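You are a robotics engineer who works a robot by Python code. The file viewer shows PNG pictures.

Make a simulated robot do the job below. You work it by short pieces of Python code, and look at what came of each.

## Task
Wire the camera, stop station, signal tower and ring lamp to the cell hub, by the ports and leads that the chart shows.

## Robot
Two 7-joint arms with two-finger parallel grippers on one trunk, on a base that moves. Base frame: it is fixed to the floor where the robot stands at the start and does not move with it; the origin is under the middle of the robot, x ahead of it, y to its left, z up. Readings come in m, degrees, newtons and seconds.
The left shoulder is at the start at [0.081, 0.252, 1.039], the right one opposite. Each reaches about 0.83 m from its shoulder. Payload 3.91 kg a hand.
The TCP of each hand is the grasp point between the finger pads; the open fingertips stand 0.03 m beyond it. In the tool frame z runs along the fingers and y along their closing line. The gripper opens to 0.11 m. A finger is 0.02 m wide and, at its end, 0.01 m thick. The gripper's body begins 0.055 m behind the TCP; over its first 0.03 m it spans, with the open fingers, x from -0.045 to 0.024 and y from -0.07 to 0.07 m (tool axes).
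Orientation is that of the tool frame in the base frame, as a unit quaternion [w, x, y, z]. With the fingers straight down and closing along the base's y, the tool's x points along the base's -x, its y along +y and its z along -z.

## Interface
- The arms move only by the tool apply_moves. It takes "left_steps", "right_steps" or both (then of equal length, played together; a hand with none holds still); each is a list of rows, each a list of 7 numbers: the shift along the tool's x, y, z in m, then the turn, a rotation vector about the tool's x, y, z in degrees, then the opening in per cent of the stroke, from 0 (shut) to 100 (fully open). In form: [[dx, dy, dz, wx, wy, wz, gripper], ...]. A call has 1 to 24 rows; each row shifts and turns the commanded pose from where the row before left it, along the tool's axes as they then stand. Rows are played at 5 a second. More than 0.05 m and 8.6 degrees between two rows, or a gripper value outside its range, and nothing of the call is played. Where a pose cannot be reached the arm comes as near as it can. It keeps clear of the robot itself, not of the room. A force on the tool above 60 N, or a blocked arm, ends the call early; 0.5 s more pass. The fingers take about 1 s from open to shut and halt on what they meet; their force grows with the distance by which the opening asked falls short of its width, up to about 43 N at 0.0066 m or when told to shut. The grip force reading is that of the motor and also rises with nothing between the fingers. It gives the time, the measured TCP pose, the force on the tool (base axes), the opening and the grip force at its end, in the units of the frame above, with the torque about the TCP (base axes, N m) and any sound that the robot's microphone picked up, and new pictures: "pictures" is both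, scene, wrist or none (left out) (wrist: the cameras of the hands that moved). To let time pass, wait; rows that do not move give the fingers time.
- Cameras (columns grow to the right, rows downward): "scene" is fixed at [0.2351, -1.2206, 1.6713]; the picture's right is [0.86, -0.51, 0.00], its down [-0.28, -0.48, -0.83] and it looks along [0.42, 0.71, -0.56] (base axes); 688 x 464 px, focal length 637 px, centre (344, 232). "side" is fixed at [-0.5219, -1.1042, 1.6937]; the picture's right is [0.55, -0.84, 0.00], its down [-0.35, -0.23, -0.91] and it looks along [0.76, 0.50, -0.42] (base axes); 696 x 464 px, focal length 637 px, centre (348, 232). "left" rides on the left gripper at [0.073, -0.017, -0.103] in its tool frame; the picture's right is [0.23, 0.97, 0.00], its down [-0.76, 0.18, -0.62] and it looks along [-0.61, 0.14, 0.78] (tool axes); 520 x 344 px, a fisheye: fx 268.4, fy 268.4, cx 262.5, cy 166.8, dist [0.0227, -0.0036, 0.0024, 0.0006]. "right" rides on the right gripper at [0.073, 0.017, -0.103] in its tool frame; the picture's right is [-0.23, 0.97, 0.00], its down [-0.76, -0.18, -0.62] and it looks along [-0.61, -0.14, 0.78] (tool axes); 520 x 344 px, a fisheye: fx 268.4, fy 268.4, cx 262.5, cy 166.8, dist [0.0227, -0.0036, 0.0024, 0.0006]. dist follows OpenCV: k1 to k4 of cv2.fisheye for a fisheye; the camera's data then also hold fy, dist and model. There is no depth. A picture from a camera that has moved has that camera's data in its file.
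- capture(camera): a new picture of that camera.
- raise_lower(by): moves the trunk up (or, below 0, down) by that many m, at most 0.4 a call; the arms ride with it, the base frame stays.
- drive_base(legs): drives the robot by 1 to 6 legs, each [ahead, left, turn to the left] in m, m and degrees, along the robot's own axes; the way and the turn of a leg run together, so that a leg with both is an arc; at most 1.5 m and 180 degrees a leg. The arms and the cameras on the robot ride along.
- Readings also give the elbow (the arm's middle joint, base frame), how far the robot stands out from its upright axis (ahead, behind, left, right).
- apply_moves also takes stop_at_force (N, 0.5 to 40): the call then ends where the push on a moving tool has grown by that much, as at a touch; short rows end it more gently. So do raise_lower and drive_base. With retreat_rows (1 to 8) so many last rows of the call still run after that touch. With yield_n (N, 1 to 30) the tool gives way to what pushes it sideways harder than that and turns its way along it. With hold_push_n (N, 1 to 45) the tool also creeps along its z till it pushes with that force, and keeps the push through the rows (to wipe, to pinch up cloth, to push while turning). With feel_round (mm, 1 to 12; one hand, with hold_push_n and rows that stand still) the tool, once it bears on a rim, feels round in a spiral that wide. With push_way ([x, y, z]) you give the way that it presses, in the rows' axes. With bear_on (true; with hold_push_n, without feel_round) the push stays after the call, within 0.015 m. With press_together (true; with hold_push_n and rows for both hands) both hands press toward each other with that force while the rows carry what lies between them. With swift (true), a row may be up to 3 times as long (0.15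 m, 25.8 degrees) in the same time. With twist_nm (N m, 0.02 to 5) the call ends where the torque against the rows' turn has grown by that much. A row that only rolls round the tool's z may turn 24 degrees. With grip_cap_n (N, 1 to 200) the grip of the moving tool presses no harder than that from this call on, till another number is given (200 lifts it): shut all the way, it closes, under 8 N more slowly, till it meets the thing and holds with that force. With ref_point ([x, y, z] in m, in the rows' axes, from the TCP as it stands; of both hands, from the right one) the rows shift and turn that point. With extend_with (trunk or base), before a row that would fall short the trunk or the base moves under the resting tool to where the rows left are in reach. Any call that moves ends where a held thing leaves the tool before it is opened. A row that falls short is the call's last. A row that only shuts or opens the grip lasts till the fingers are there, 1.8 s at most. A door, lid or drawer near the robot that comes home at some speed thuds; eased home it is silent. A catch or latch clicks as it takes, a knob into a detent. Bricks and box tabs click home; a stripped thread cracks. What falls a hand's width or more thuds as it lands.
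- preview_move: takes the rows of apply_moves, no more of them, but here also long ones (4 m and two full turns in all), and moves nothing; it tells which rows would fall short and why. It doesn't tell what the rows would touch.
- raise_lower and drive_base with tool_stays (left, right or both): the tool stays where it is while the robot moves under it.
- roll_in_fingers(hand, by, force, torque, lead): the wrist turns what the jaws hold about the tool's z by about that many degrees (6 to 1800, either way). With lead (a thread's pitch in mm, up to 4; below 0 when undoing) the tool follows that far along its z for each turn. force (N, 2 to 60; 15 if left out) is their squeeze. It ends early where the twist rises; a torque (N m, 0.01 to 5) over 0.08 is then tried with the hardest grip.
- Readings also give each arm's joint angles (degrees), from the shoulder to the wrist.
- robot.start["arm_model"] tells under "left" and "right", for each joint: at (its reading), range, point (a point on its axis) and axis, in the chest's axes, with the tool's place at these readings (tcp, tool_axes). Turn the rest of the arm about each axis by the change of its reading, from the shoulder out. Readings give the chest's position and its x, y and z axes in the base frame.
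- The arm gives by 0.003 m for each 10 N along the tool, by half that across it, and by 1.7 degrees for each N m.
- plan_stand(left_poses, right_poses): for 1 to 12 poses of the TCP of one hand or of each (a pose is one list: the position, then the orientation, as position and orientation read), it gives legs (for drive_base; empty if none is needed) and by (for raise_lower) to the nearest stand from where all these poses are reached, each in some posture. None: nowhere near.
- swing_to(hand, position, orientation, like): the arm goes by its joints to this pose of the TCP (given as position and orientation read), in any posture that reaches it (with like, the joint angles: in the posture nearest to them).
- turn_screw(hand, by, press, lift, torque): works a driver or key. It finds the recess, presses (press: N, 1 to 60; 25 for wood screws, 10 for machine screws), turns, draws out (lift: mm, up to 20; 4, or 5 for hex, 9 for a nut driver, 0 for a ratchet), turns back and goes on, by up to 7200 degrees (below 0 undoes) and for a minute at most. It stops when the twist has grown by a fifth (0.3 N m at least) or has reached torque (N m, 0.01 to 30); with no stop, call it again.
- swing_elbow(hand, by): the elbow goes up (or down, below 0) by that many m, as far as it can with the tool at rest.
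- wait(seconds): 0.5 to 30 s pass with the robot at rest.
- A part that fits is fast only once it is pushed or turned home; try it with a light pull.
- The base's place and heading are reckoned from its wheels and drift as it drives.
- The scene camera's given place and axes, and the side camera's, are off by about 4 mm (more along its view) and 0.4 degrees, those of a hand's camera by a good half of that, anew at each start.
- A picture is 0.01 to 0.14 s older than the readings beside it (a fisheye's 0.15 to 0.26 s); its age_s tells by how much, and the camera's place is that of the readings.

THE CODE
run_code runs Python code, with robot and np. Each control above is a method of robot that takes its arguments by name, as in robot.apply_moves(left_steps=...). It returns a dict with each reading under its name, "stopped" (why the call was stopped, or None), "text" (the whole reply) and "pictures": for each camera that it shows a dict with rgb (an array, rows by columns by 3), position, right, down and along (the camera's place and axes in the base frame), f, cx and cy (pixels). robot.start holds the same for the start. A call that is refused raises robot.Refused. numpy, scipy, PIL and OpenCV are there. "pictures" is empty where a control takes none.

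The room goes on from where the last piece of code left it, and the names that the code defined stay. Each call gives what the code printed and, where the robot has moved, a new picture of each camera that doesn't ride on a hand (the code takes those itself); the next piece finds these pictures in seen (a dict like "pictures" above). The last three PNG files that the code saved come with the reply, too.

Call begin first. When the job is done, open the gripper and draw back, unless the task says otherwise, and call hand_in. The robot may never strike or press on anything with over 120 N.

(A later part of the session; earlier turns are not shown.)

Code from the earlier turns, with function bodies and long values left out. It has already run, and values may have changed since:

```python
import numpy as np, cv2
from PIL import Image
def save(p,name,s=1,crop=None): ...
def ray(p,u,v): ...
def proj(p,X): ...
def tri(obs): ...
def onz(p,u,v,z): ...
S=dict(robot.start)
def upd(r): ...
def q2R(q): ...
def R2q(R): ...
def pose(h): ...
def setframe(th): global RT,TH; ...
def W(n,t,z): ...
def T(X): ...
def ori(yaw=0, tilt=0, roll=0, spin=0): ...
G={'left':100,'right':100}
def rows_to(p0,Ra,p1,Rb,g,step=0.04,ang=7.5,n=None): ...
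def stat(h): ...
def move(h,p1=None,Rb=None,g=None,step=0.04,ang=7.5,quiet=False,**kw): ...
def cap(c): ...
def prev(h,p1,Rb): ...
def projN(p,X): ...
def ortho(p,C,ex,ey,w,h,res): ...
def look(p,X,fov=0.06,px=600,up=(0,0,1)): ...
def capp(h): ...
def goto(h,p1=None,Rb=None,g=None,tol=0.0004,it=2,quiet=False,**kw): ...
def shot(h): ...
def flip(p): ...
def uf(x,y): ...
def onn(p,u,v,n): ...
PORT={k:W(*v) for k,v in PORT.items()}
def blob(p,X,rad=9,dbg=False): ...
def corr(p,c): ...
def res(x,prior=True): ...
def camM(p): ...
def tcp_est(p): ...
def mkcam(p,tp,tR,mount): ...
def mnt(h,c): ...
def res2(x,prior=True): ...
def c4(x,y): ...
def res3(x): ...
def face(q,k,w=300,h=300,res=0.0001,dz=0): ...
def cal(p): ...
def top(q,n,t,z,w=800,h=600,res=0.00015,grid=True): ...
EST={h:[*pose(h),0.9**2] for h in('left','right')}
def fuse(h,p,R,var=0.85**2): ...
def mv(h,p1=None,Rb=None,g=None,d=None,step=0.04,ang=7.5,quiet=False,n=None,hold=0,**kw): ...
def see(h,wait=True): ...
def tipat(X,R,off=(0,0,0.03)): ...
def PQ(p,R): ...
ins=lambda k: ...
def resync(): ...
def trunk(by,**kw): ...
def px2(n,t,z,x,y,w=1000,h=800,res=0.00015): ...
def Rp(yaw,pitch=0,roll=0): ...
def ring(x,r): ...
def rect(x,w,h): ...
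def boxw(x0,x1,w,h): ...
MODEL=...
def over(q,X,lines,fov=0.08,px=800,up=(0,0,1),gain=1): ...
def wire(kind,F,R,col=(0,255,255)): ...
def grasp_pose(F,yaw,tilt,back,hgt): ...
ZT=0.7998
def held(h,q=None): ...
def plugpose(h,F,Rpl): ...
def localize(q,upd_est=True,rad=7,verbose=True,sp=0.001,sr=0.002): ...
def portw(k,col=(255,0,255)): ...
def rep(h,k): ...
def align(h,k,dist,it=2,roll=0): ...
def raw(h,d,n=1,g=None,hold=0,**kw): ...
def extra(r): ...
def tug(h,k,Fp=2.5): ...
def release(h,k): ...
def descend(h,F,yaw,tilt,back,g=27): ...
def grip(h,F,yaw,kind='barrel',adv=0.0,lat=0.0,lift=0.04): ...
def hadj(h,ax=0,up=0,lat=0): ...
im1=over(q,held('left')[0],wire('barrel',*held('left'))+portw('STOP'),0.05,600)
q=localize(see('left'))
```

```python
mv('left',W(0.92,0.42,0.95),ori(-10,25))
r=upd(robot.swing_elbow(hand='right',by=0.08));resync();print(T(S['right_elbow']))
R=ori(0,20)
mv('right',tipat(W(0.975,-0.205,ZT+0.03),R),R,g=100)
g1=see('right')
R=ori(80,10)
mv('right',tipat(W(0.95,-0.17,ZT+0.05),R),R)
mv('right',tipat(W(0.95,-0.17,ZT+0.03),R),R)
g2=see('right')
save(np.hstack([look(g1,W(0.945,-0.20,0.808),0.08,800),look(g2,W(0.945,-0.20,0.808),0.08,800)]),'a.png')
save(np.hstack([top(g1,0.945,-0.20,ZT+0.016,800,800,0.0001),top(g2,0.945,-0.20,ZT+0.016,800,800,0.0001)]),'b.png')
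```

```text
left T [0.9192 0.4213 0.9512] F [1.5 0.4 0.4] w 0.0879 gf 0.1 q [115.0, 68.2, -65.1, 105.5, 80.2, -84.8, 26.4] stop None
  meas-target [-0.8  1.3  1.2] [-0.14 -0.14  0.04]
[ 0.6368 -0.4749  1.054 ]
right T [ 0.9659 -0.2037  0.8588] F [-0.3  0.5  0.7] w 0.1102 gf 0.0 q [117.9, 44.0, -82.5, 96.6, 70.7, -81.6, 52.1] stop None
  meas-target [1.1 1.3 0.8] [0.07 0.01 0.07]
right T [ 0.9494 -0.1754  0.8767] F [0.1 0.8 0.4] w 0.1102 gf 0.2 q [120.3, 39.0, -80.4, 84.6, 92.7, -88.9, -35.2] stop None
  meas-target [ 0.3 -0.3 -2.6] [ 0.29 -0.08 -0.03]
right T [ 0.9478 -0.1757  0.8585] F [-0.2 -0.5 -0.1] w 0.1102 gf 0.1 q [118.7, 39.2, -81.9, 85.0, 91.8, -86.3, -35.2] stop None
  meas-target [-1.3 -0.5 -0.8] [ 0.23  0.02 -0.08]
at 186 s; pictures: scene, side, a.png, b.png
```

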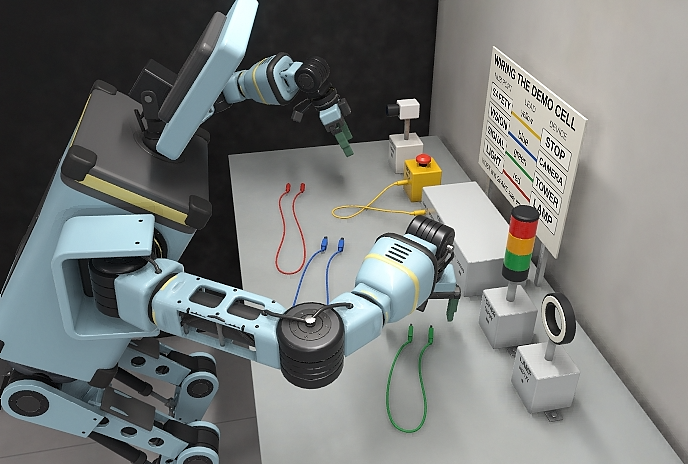

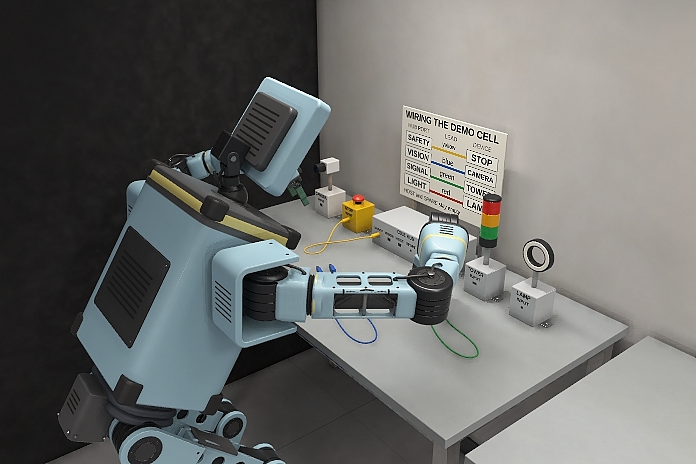

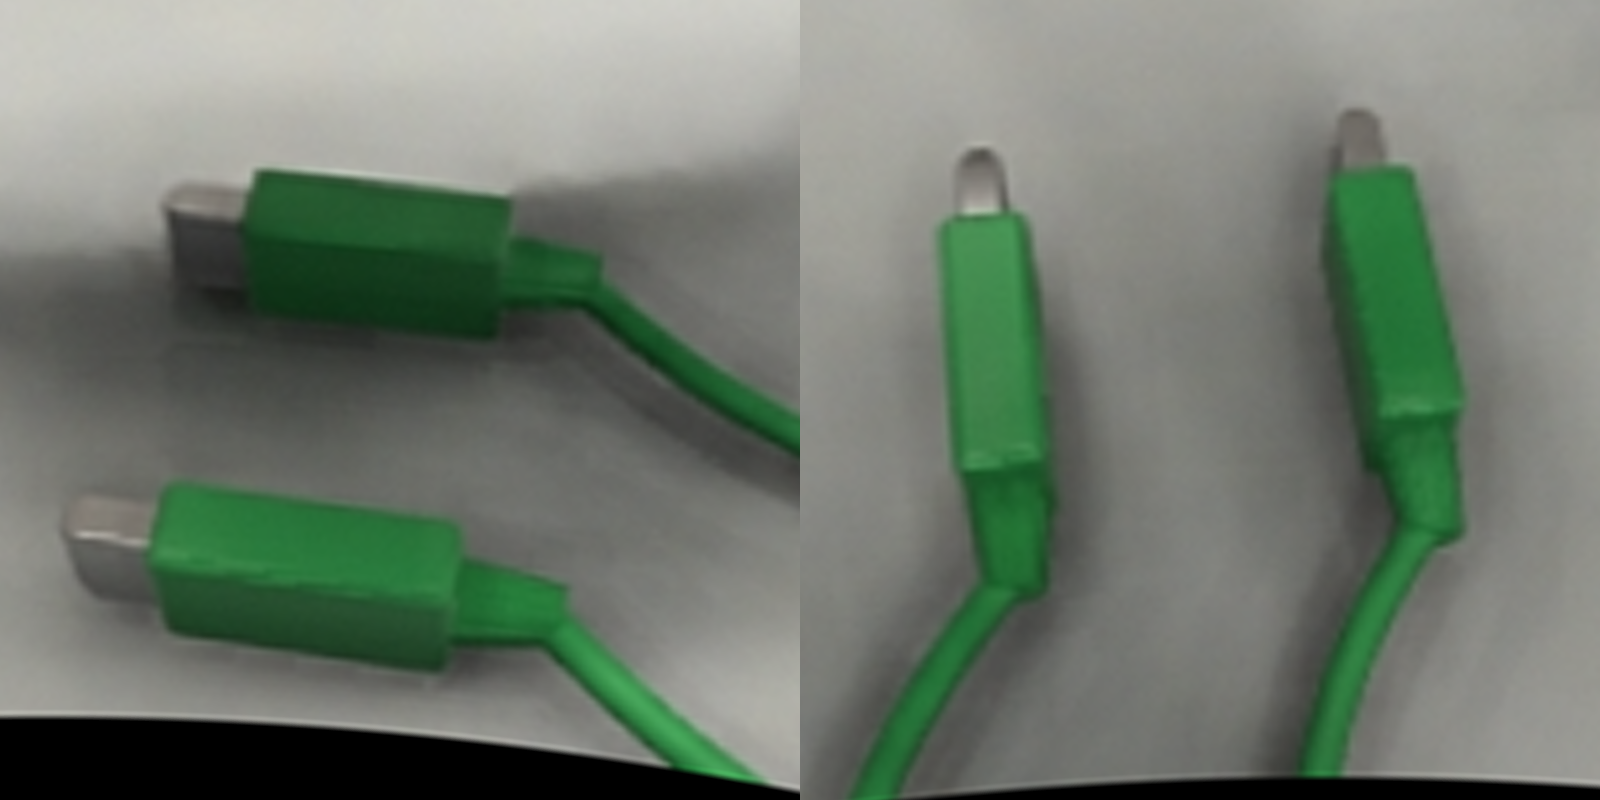

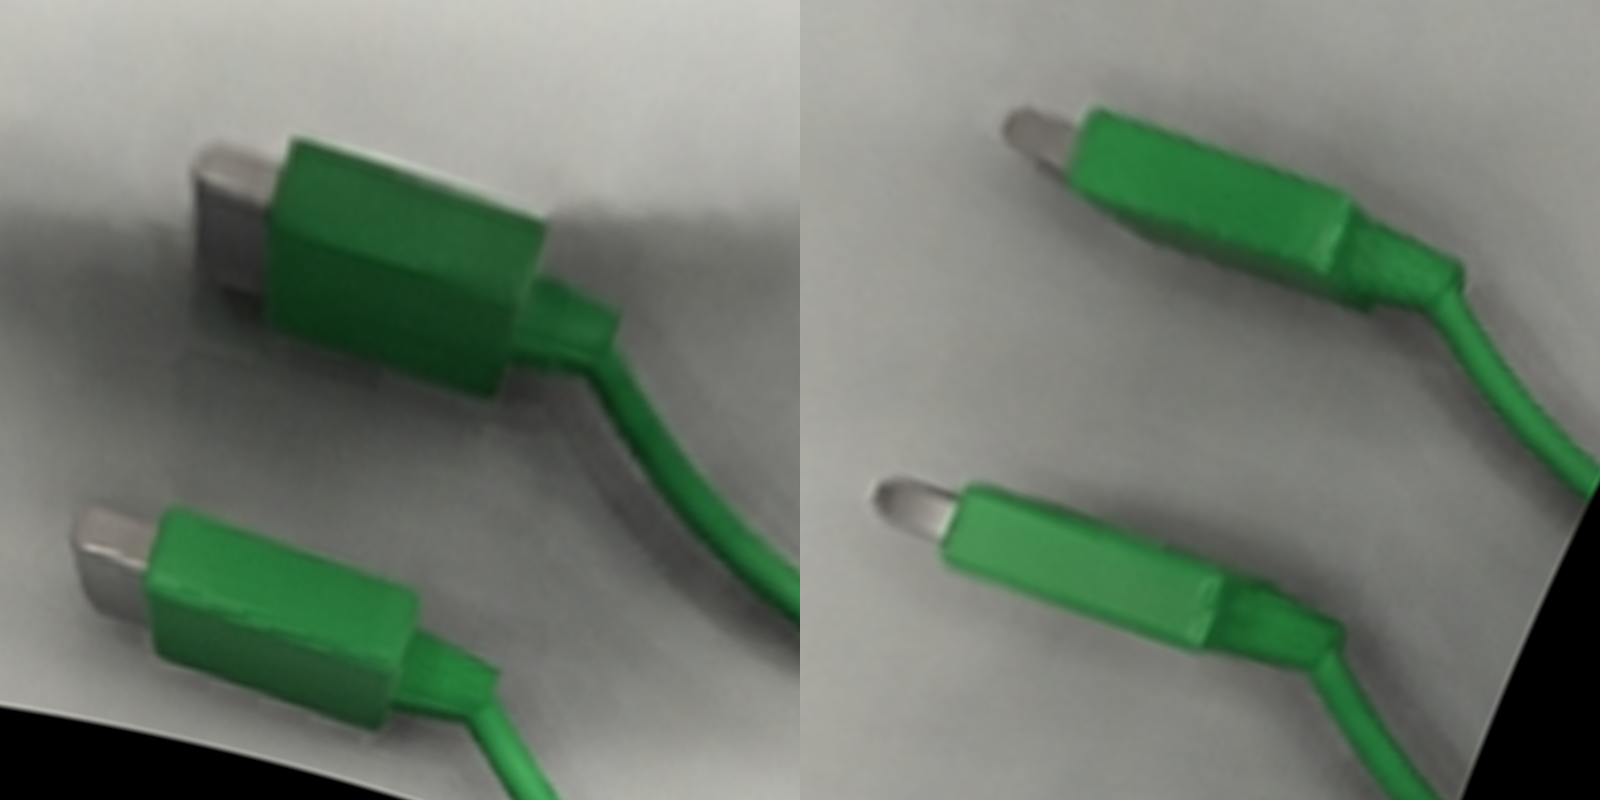

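```python
MODEL['usb']=boxw(0,-.027,.016,.0085)+boxw(0,.009,.012,.0045)+[[np.array([.009,0,0]),np.array([-.037,0,0])]]
Fg1=px2(0.945,-0.20,ZT+.008,158,520,800,800,0.0001);yg=70.2
Fg2=px2(0.945,-0.20,ZT+.008,280,146,800,800,0.0001)
def topple_grip(h,F,yaw,L,tipz,g,tilt=0):
    C=F-Rp(yaw)[:,0]*L/2;R=ori(yaw,tilt)
    mv(h,tipat([C[0],C[1],ZT+0.03],R),R,g=g,quiet=True)
    q=see(h)
    mv(h,tipat([C[0],C[1],ZT+tipz],R),R,step=0.005,stop_at_force=3)
    return see(h),C
q,C=topple_grip('right',Fg1,yg,0.027,0.008,25)
save(over(q,C,wire('usb',Fg1,Rp(yg,0,90)),0.08,800,gain=1.3),'a.png')
prev('right',tipat([C[0],C[1],ZT+0.015],ori(yg,0,-42)),ori(yg,0,-42))
print(T(ori(yg,0,-42)[:,2]))
```

```text
right T [ 0.9283 -0.1886  0.8372] F [0.5 0.5 0.3] w 0.0274 gf 0.0 q [119.0, 39.0, -85.8, 89.2, 86.2, -91.4, -20.9] stop None
  meas-target [-0.1 -0.1 -0.6] [-0.46 -0.09 -0.12]
every row is in reach
[ 0.6296 -0.2267 -0.7431]
at 189 s; pictures: scene, side, a.png
```

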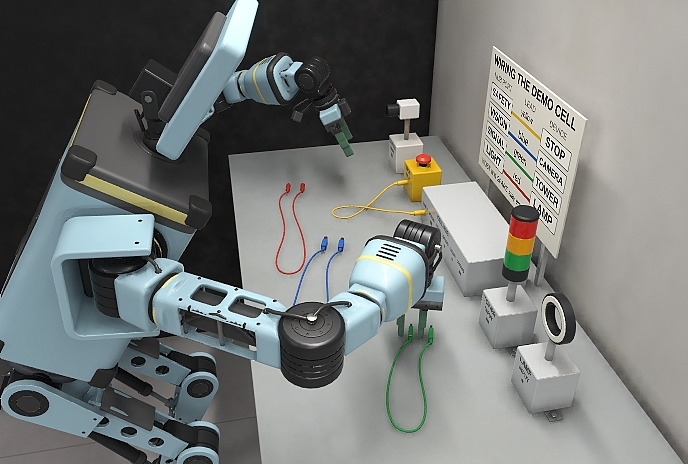

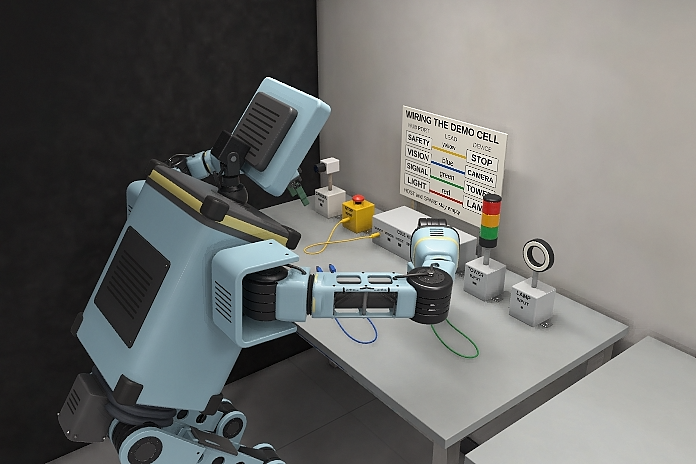

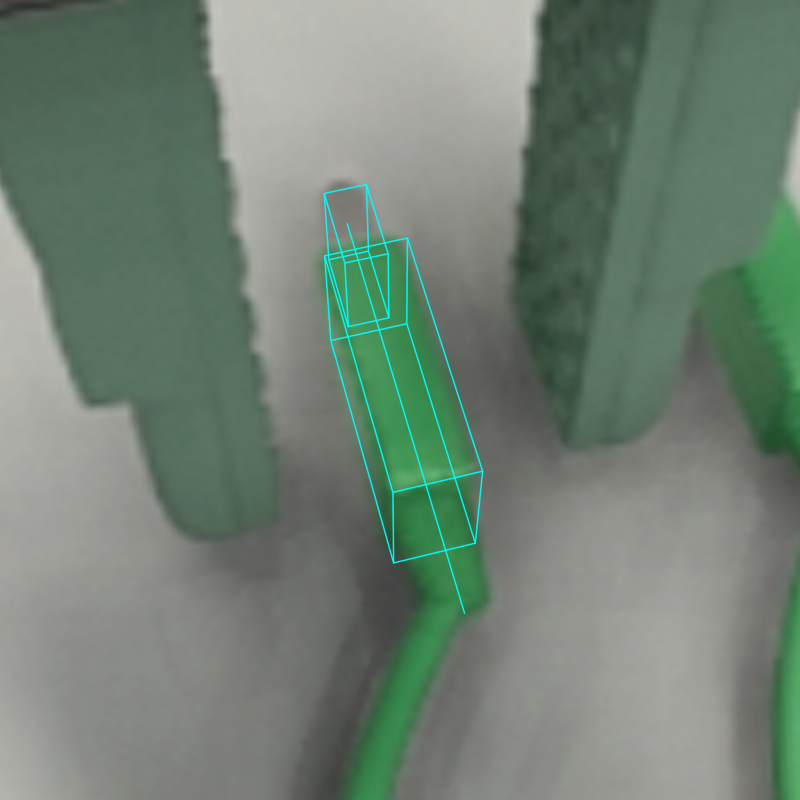

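```python
def roll_to(h,tip,yaw,r0,r1,tilt=0):
    # roll about the fingertip in small steps
    p0,Ra,v=EST[h];t0=p0+Ra@[0,0,0.03];n=int(np.ceil(abs(r1-r0)/6));rows=[]
    for i in range(1,n+1):
        R=ori(yaw,tilt,r0+(r1-r0)*i/n);p=tipat(t0+(np.array(tip)-t0)*i/n,R)
        rows+=rows_to(p0,Ra,p,R,G[h],n=1);p0,Ra=p,R
    r=upd(robot.apply_moves(**{h+'_steps':rows},stop_at_force=6));extra(r)
    EST[h]=[p0,Ra,v+0.3];fuse(h,*pose(h));stat(h)
mv('right',g=0,hold=5)
mv('right',d=(0,0,0.015),step=0.008,quiet=True)
roll_to('right',[C[0],C[1],ZT+0.022],yg,0,-42)
q=see('right');print(T(S['right_elbow']))
save(look(q,[C[0],C[1],ZT+0.015],0.1,800),'a.png')
```

```text
right T [ 0.9284 -0.1886  0.8374] F [-0.2  0.3 -0.4] w 0.0077 gf 43.3 q [118.9, 39.0, -85.6, 89.0, 86.5, -91.4, -21.2] stop None
  meas-target [-0.  -0.  -0.2] [0.11 0.02 0.1 ]
right T [ 0.9101 -0.1788  0.8445] F [-0.1 -0.7  0.8] w 0.0077 gf 42.7 q [120.7, 44.1, -96.5, 120.3, 42.2, -89.2, 8.3] stop None
[ 0.6877 -0.4215  1.0229]
at 194 s; pictures: scene, side, a.png
```

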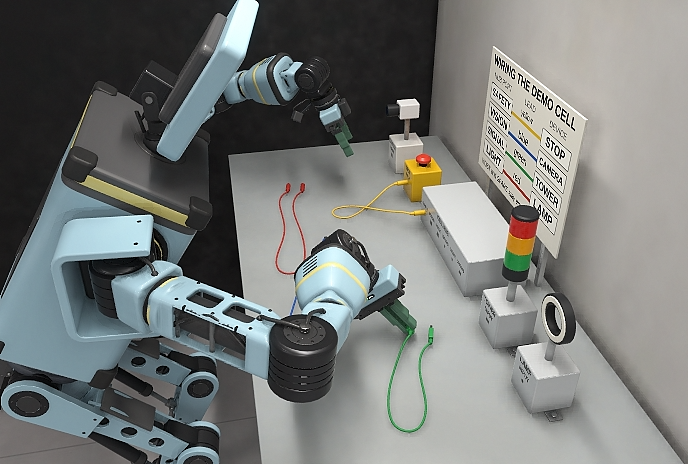

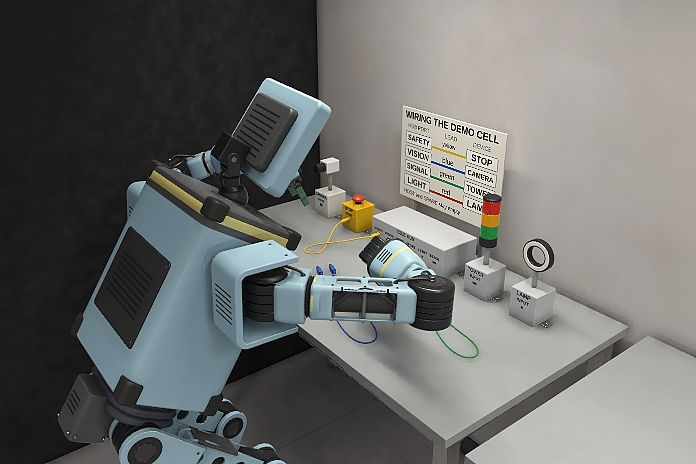

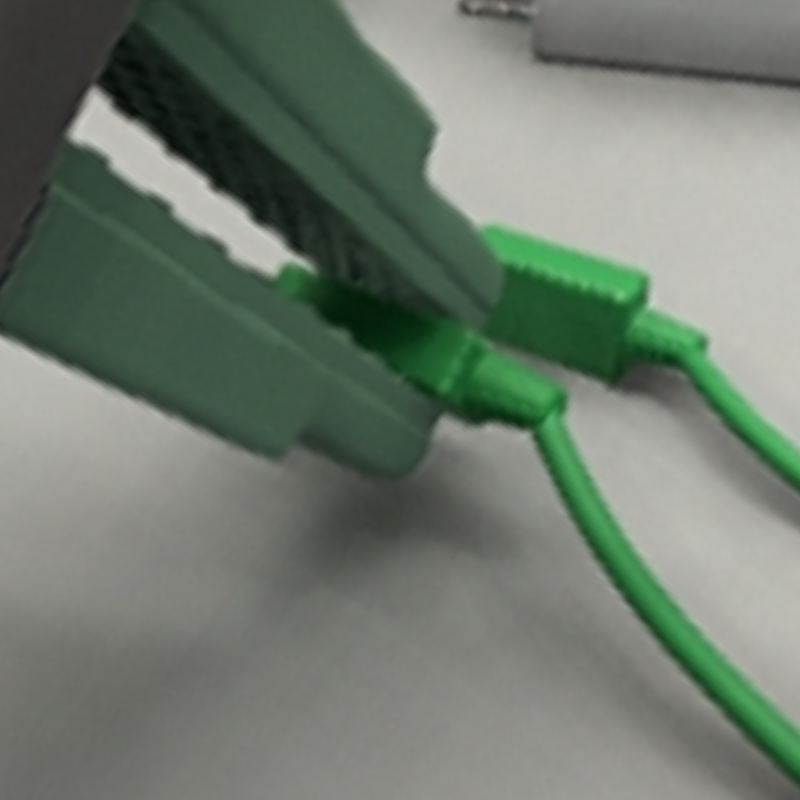

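```python
def lay(h,yaw,side,g1,g2=None):
    r=mv(h,d=(0,0,-0.02),step=0.002,stop_at_force=2.0,quiet=True)
    p,R,_=EST[h];print('tip z',(p+R@[0,0,0.03])[2]-ZT)
    mv(h,d=(0,0,0.002),quiet=True)
    mv(h,g=g1,hold=4,quiet=True)
    qa=see(h)
    lat=Rp(yaw)[:,1]*side
    mv(h,EST[h][0]+lat*0.018+[0,0,0.006],step=0.003,quiet=True)
    mv(h,EST[h][0]+lat*0.012+[0,0,0.025],step=0.01,quiet=True)
    return qa,see(h)
qa,qb=lay('right',yg,1,12)
save(np.hstack([look(x,[C[0],C[1],ZT+0.008],0.1,700) for x in(qa,qb)]),'a.png')
```

```text
>> ["stopped in row 8 (right hand): the force on the tool changed by as much as was asked; the commanded pose now lies on the row's line, as far along as the tool got"]
tip z 0.00989875020613351
at 202 s; pictures: scene, side, a.png
```

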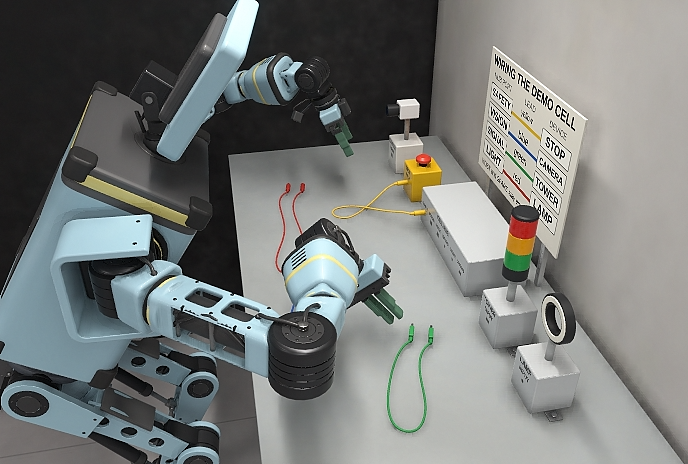

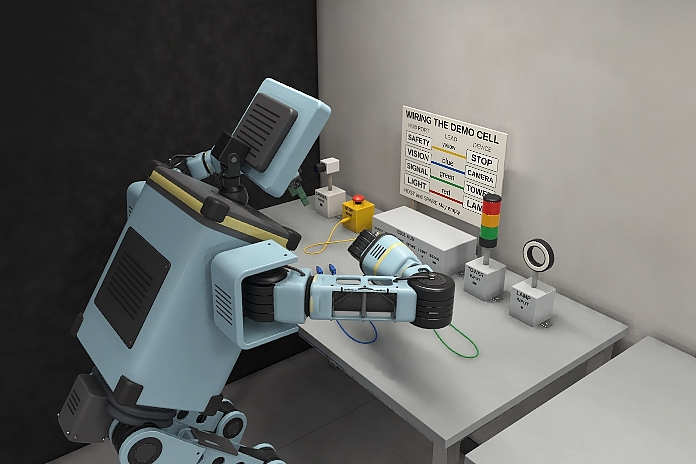

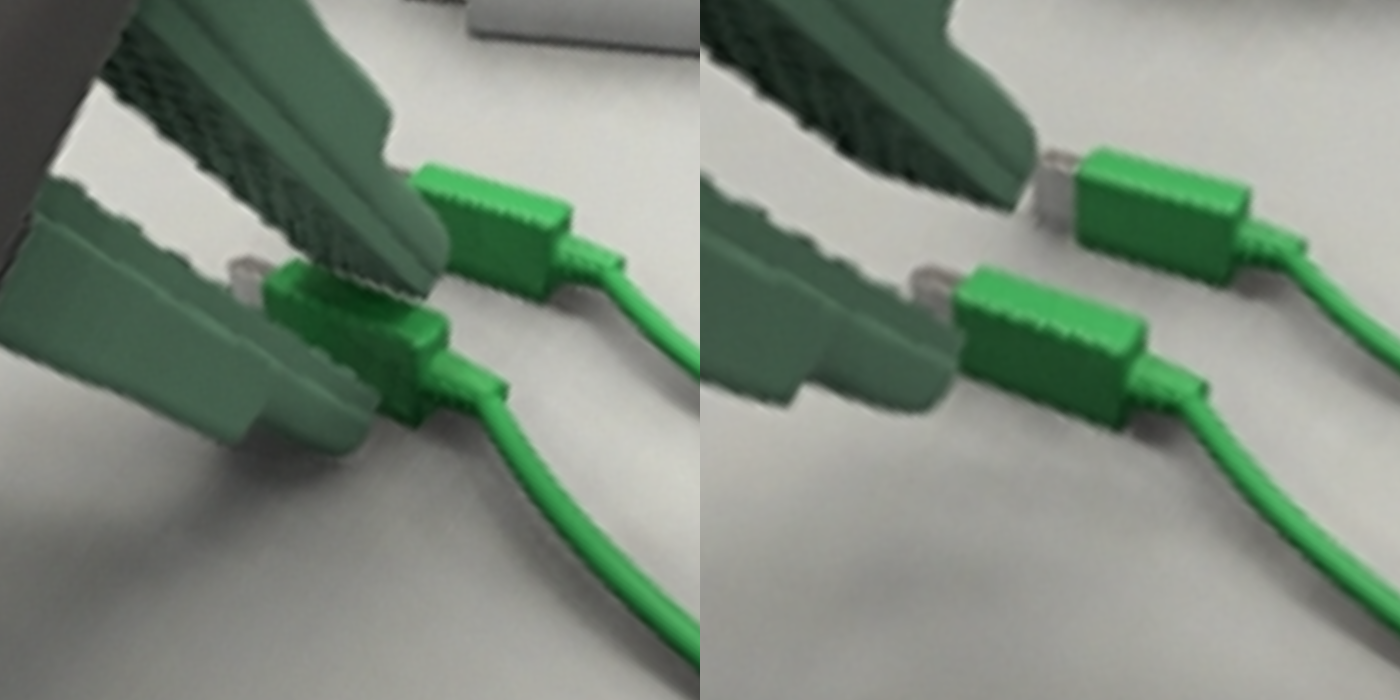

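```python
G['right']=50
roll_to('right',[C[0],C[1],ZT+0.04],yg,-42,0)
q=see('right')
save(top(q,0.945,-0.20,ZT+0.016,800,800,0.0001),'a.png')
```

```text
right T [ 0.9287 -0.1885  0.8679] F [ 0.2 -0.2  0.2] w 0.0552 gf 0.0 q [122.6, 39.0, -84.9, 88.9, 89.3, -94.4, -21.1] stop None
at 205 s; pictures: scene, side, a.png
```

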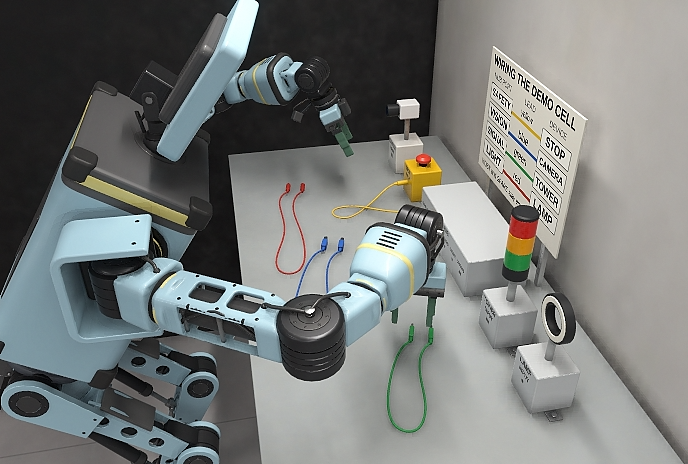

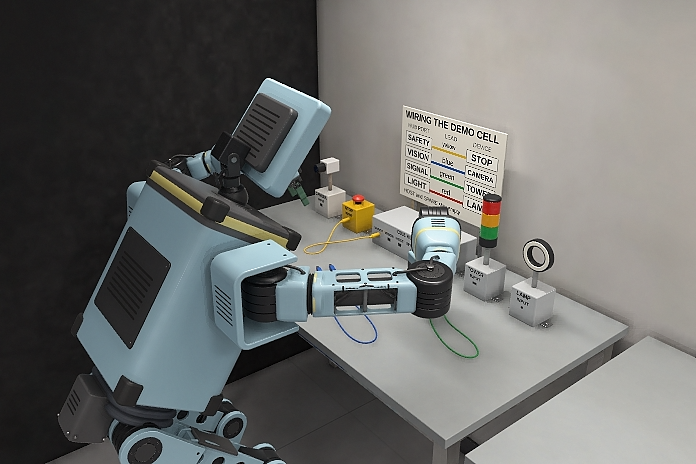

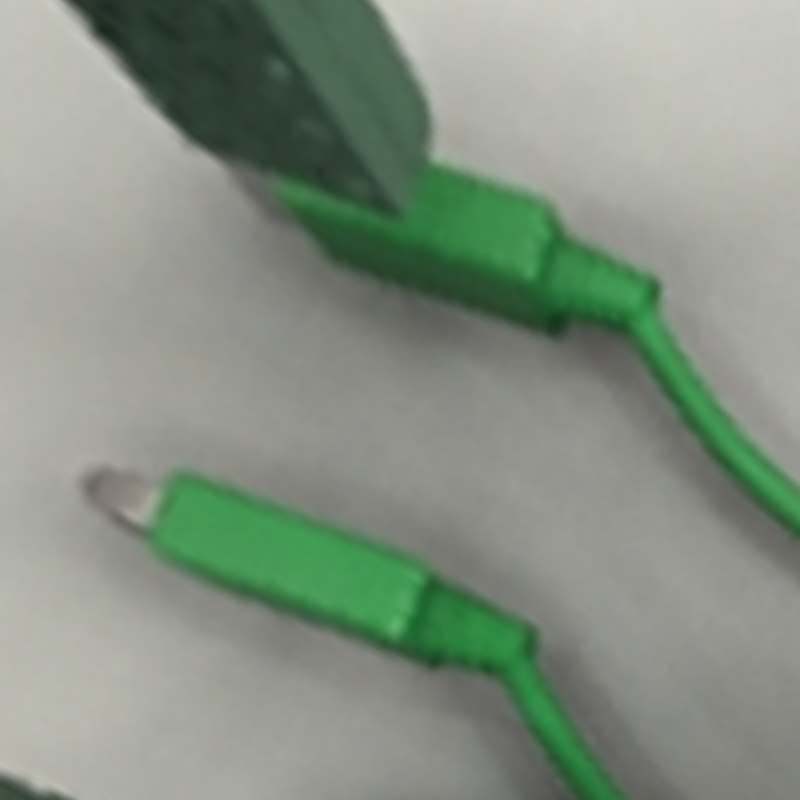

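```python
Fg1=px2(0.945,-0.20,ZT+.008,165,508,800,800,0.0001);yg=68.2
C=Fg1-Rp(yg)[:,0]*0.014;lat=Rp(yg)[:,1];R=ori(yg,0)
X=C+lat*0.019
mv('right',tipat([X[0],X[1],ZT+0.025],R),R,quiet=True);see('right')
mv('right',tipat([X[0],X[1],ZT+0.0130],R),R,step=0.004,stop_at_force=3)
ims=[look(see('right'),C,0.07,400)]
for d in (0.008,0.004,0.004,0.004,0.004,0.004,0.004):
    X=X+lat*d
    mv('right',tipat([X[0],X[1],ZT+0.0130],R),R,step=0.002,stop_at_force=4,quiet=True)
    ims.append(look(see('right'),C,0.07,400))
Image.fromarray(np.vstack([np.hstack(ims[:4]),np.hstack(ims[4:])])).save('a.png')
```

```text
right T [ 0.9121 -0.1818  0.8429] F [ 0.5 -0.5  0.8] w 0.0552 gf 0.0 q [119.9, 40.3, -85.5, 93.6, 87.2, -92.1, -16.1] stop None
  meas-target [0.7 0.6 0.1] [0.   0.   0.24]
at 217 s; pictures: scene, side, a.png
```

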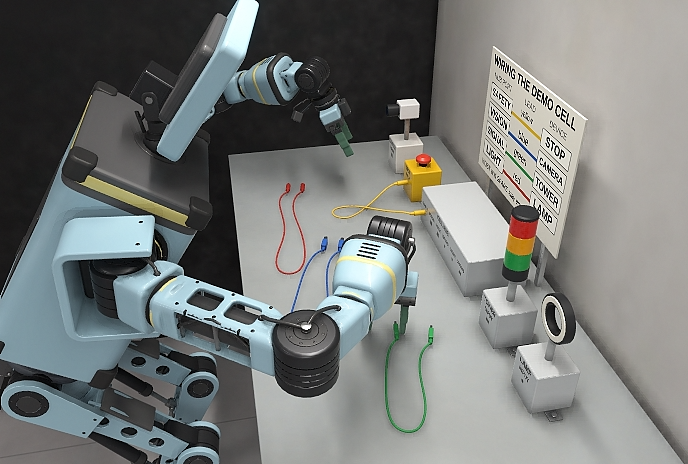

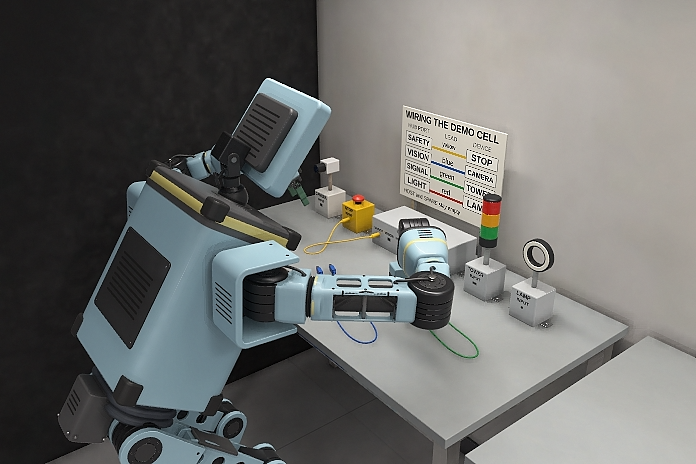

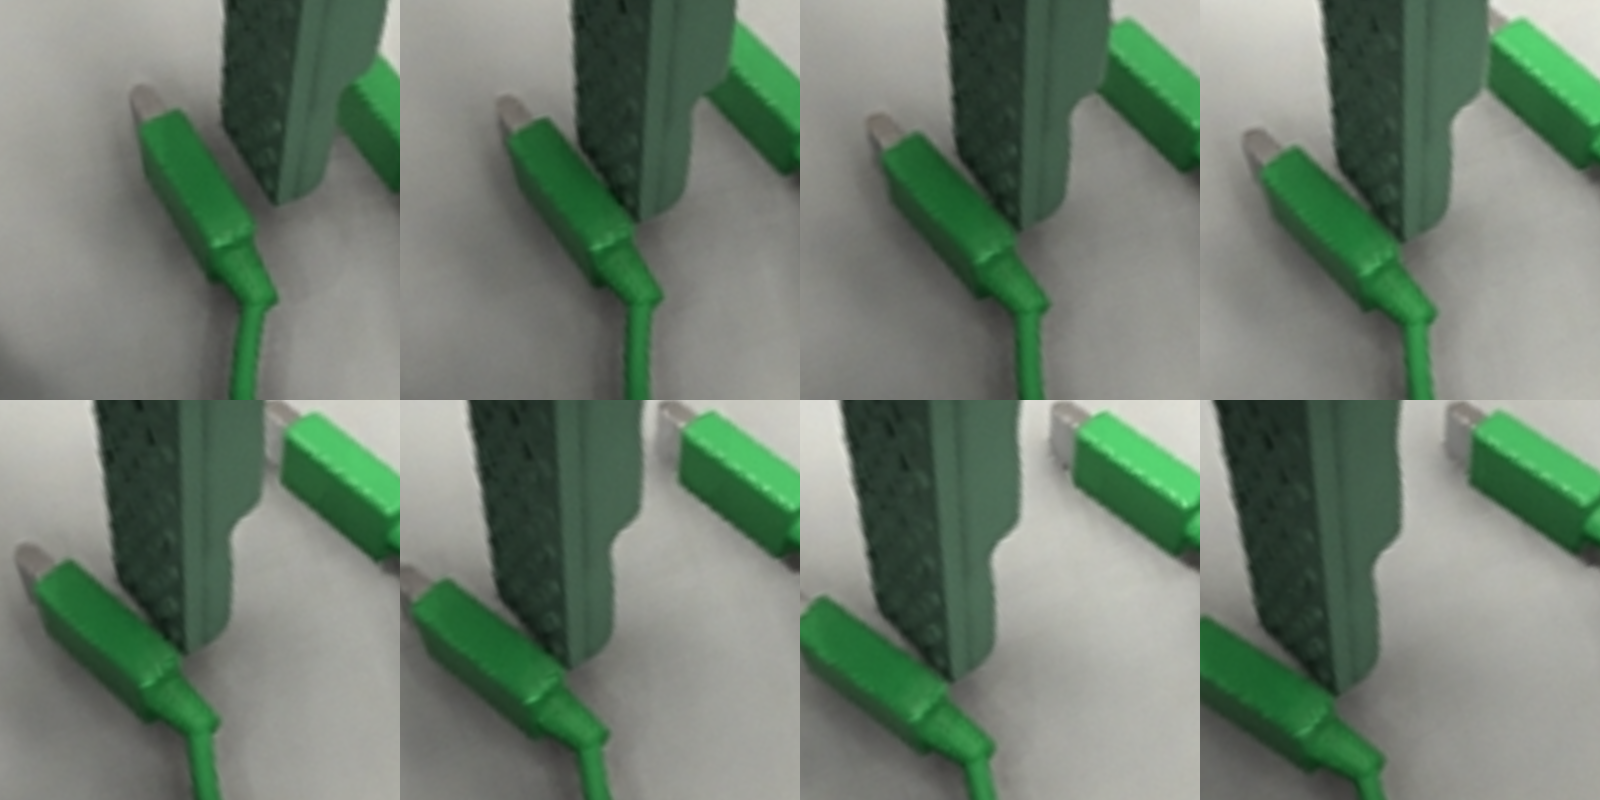

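```python
mv('right',d=(0.003,0,0.025),quiet=True)
R=ori(68,0)
mv('right',tipat(W(0.905,-0.16,ZT+0.04),R),R,g=60,quiet=True)
q=see('right')
save(top(q,0.91,-0.18,ZT+0.016,800,800,0.0001),'a.png')
Hc=W(0.92,-0.06,0.88)
for ps in (0,20):
    RA=ori(ps,0,45);RB=ori(ps,22,-45)
    prev('right',tipat(Hc,RA),RA);prev('left',tipat(Hc+W(-0.03,0.07,0.07),RB),RB)
Ri=ori(0,22)
for k in('SIGNAL','TOWER'): print(k);prev('left',tipat(PORT[k]+W(-0.019,0,-0.005),Ri),Ri)
```

```text
every row is in reach
every row is in reach
every row is in reach
every row is in reach
SIGNAL
left hand would fall short: row 6 (row 6: the arm would meet the robot's body; short by 0.017 m and 0.0 degrees; no clear posture reaches the last pose from here; it does with the base 0.1 m ahead and 0.0 to the left; it does with the tool turned by [-13.0, -7.0, -4.0] degrees about the base axes; with extend_with the robot looks for a place from which the rows are in reach)
TOWER
left hand would fall short: row 5, 6 (row 5: the arm would meet the robot's body; short by 0.044 m and 1.0 degrees; no clear posture reaches the last pose from here; it does with the base 0.141 m ahead and -0.141 to the left; with extend_with the robot looks for a place from which the rows are in reach)
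at 219 s; pictures: scene, side, a.png
```

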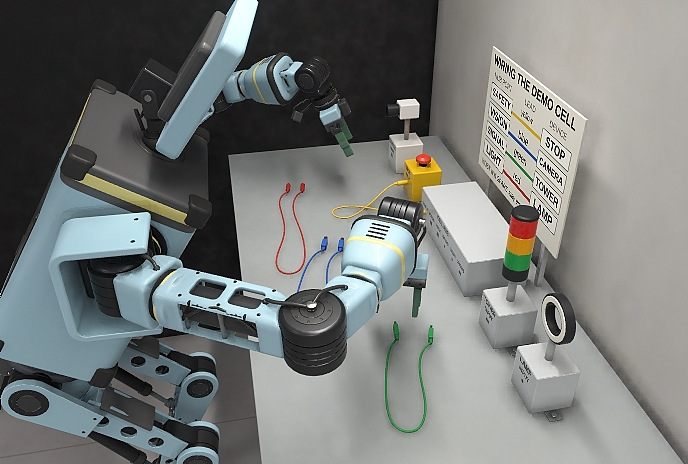

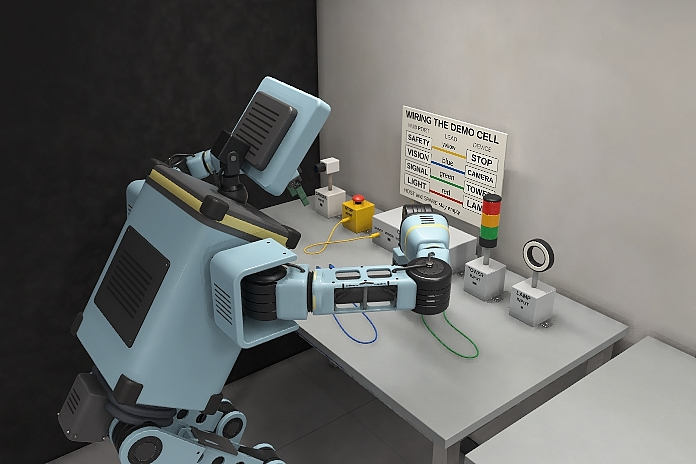

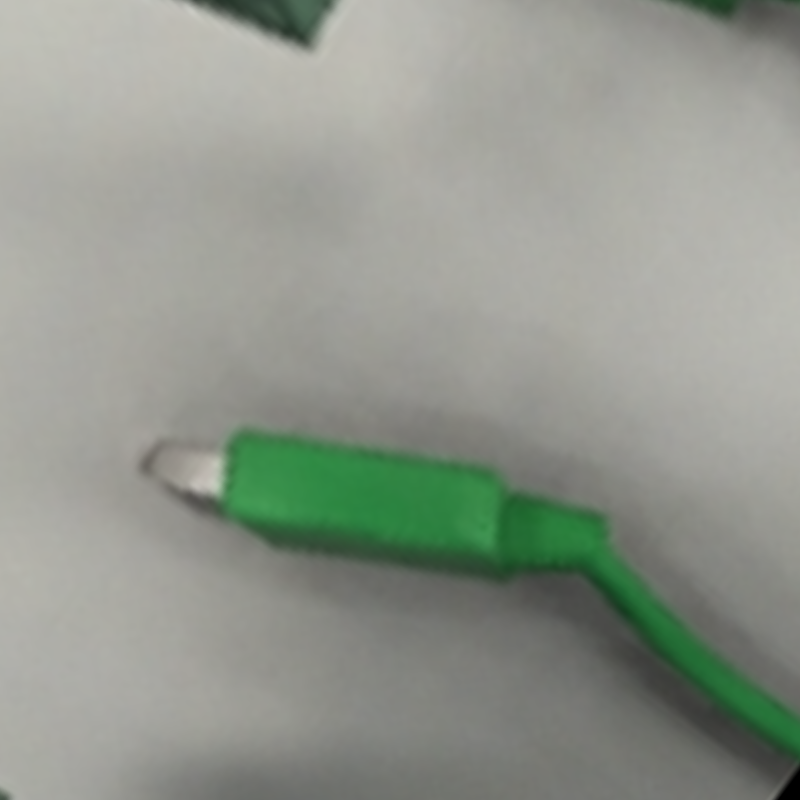

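```python
sd=seen['side']
print('corner FR',T(onz(sd,447,447,0.79)),'BR',T(onz(sd,629,327,0.79)),'FL',T(onz(sd,179,231,0.79)),'legL',T(onz(sd,218,420,0.0)))
print(T([*S['robot x, y, heading'][:2],0]))
Ri=ori(0,22)
insB=lambda k: PQ(tipat(PORT[k]+W(-0.019,0,-0.005),Ri),Ri)
print(robot.plan_stand(left_poses=[insB('SIGNAL'),insB('TOWER')])['text'])
for k in('LIGHT','SIGNAL','TOWER','LAMP'): print(k);prev('right',tipat(PORT[k]+W(-0.016,0,-0.005),Ri),Ri)
for k in('LIGHT','VISION','CAM'): print(k);prev('left',tipat(PORT[k]+W(-0.016,0,-0.005),Ri),Ri)
for yw in (0,-30): prev('left',tipat(W(0.90,0.0,ZT+0.003),ori(yw,0)),ori(yw,0))
```

```text
corner FR [ 0.6069 -0.5713  0.79  ] BR [ 1.2856 -0.5559  0.79  ] FL [0.6196 0.7093 0.79  ] legL [0.6553 0.636  0.    ]
[0.3533 0.0398 0.    ]
legs: [[0.15, -0.225, 0.0]]
by: 0.0
LIGHT
every row is in reach
SIGNAL
every row is in reach
TOWER
every row is in reach
LAMP
every row is in reach
LIGHT
every row is in reach
VISION
every row is in reach
CAM
every row is in reach
every row is in reach
every row is in reach
at 219 s; pictures: scene, side
```

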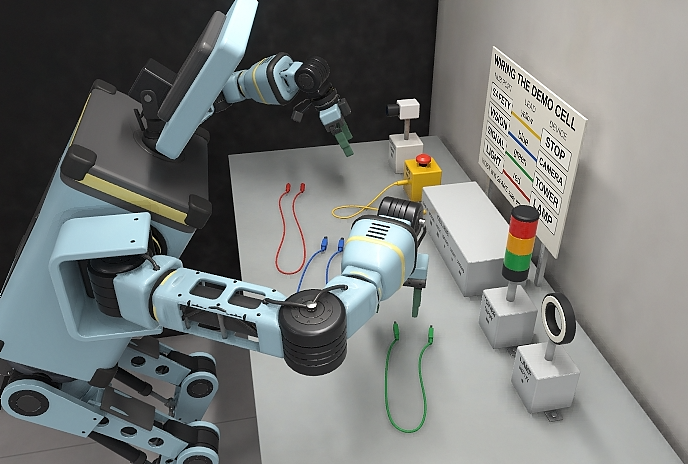

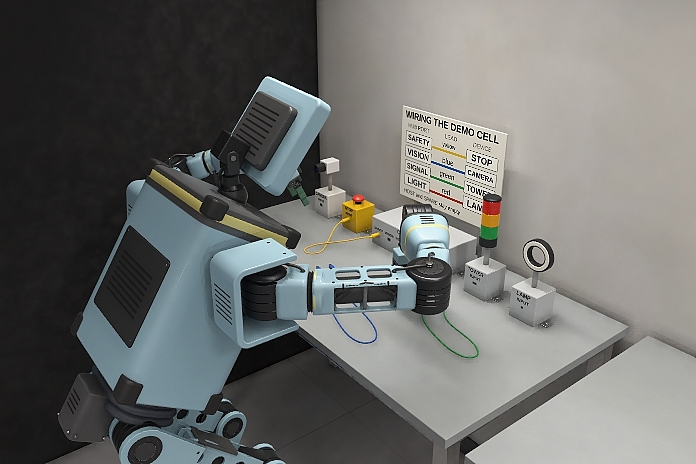

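```python
Fg1=px2(0.91,-0.18,ZT+.008,230,472,800,800,0.0001);yg=81.5
q,C=topple_grip('right',Fg1,yg,0.027,0.003,25)
mv('right',g=0,hold=5)
mv('right',d=(0,0,0.04),step=0.015,quiet=True)
R=ori(15,0)
mv('right',tipat(W(0.91,-0.03,ZT+0.04),R),R,step=0.02)
mv('right',d=(0,0,-0.03),step=0.01,quiet=True)
mv('right',d=(0,0,-0.012),step=0.002,stop_at_force=2,quiet=True)
mv('right',g=25,hold=4,quiet=True)
qa=see('right')
mv('right',d=(0,0,0.04),step=0.01,quiet=True)
q=see('right')
save(flip(q),'b.png',2)
save(top(q,0.91,-0.03,ZT+0.016,800,800,0.0001),'a.png')
```

```text
right T [ 0.9025 -0.1776  0.8326] F [-0.7 -0.4  0. ] w 0.0283 gf 0.0 q [118.3, 40.8, -86.2, 95.8, 86.2, -90.7, -27.3] stop None
  meas-target [ 1.7 -1.2 -0.2] [ 0.1   0.06 -0.08]
right T [ 0.9026 -0.1776  0.8329] F [-0.2 -0.1  0.3] w 0.0076 gf 42.6 q [118.3, 40.8, -86.2, 95.8, 86.2, -90.8, -27.3] stop None
  meas-target [ 1.2 -0.4  0.1] [ 0.08  0.07 -0.05]
right T [ 0.9083 -0.0292  0.8674] F [ 0.1 -0.6 -0.7] w 0.0076 gf 43.2 q [122.6, 19.0, -86.1, 84.8, 89.1, -93.6, 50.1] stop None
  meas-target [-1.7  0.8 -2.4] [ 0.12  0.23 -0.01]
  >> ["stopped in row 5 (right hand): the force on the tool changed by as much as was asked; the commanded pose now lies on the row's line, as far along as the tool got"]
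at 235 s; pictures: scene, side, b.png, a.png
```

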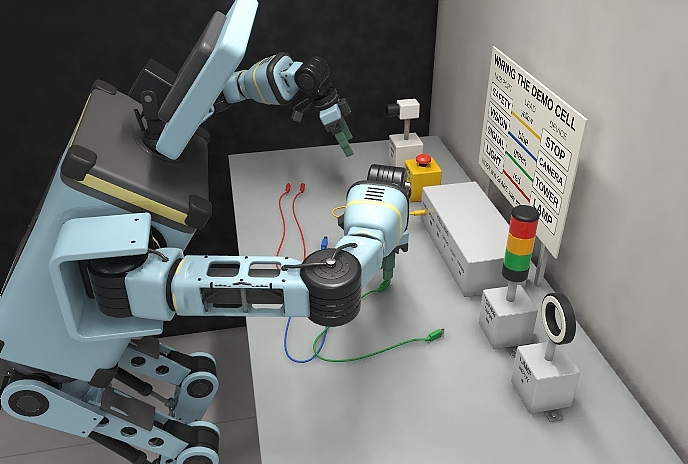

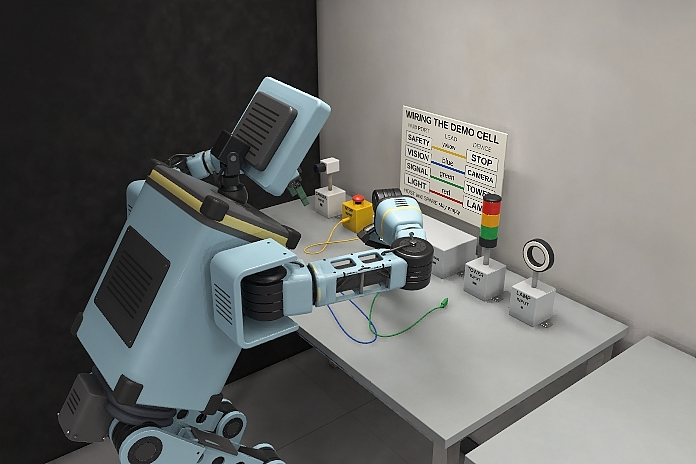

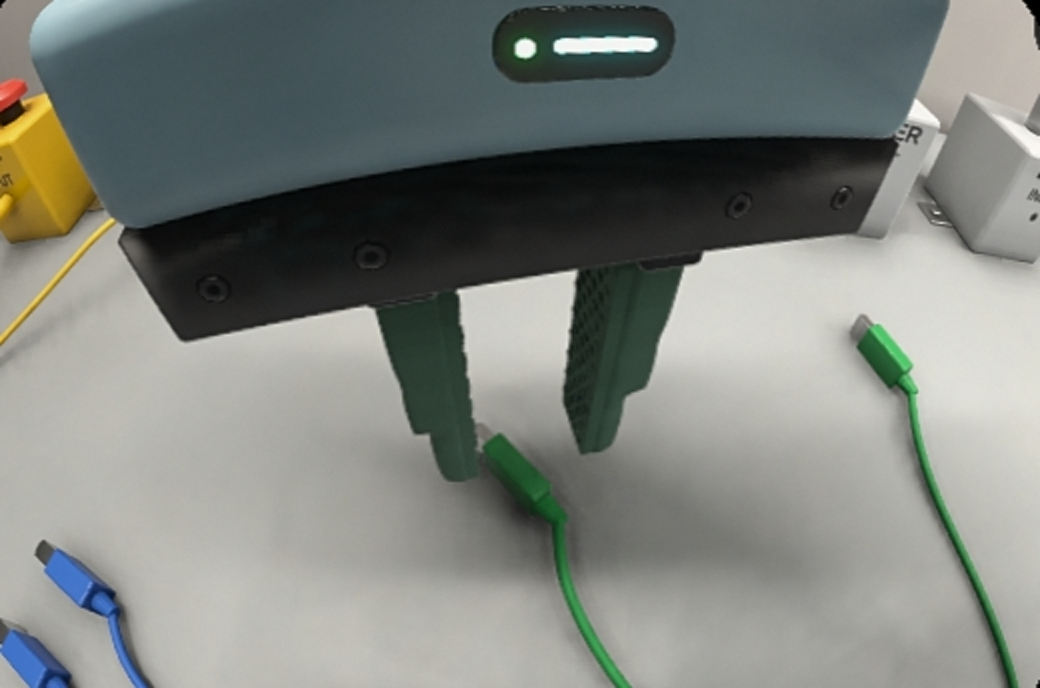

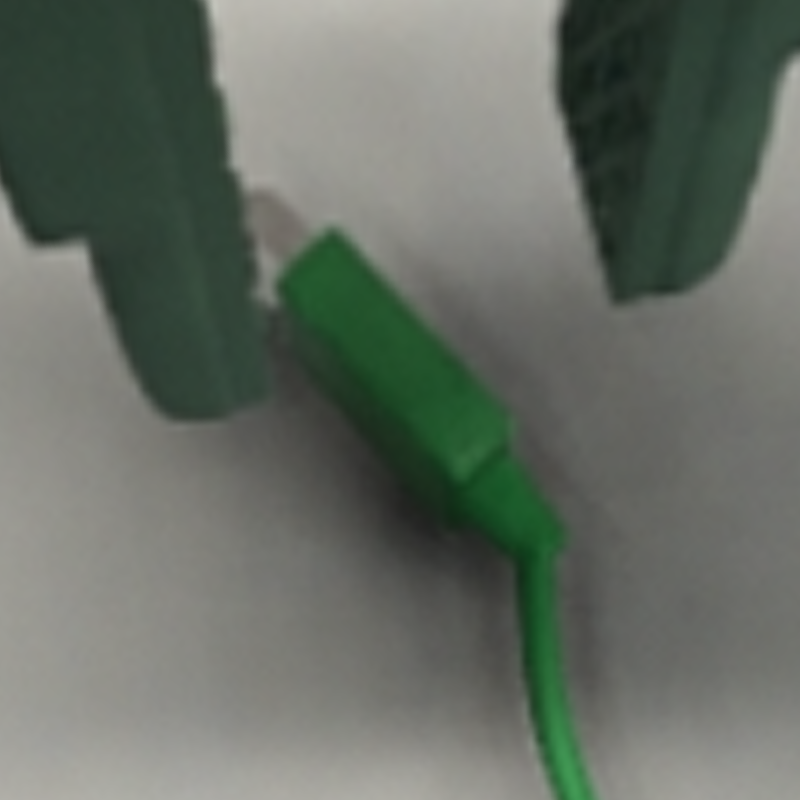

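```python
Fg1=px2(0.91,-0.03,ZT+.008,306,256,800,800,0.0001);yg=42
mv('right',W(0.90,-0.25,0.95),ori(10,15),g=27)
R=ori(yg,0)
prev('left',tipat(Fg1+[0,0,-0.005],R),R)
mv('left',W(0.90,0.15,0.94),ori(20,5),g=25)
mv('left',tipat(Fg1+[0,0,0.025],R),R)
q=see('left')
save(np.hstack([top(q,*T(Fg1)[:2],ZT+0.016,800,800,0.0001),over(q,Fg1,wire('usb',Fg1,Rp(yg,0,90)),0.08,800,gain=1.3)]),'a.png')
```

```text
right T [ 0.8997 -0.2487  0.9485] F [0.3 0.3 0.3] w 0.0294 gf 0.1 q [127.8, 55.4, -79.7, 106.2, 86.3, -91.1, 39.8] stop None
  meas-target [-0.3  1.3 -1.5] [-0.09 -0.1  -0.03]
every row is in reach
left T [0.9008 0.1508 0.9401] F [ 0.1  0.9 -1.2] w 0.0273 gf 0.1 q [126.3, 27.0, -79.6, 94.0, 88.5, -101.3, 87.2] stop None
  meas-target [0.8 0.8 0.1] [-0.03 -0.04 -0.2 ]
left T [ 0.9216 -0.0193  0.8621] F [-0.1 -0.7  0.2] w 0.0273 gf 0.0 q [121.2, -2.3, -84.1, 62.3, 85.5, -94.4, 106.9] stop None
  meas-target [-2.8  1.3 -0.7] [ 0.16  0.38 -0.04]
at 240 s; pictures: scene, side, a.png
```

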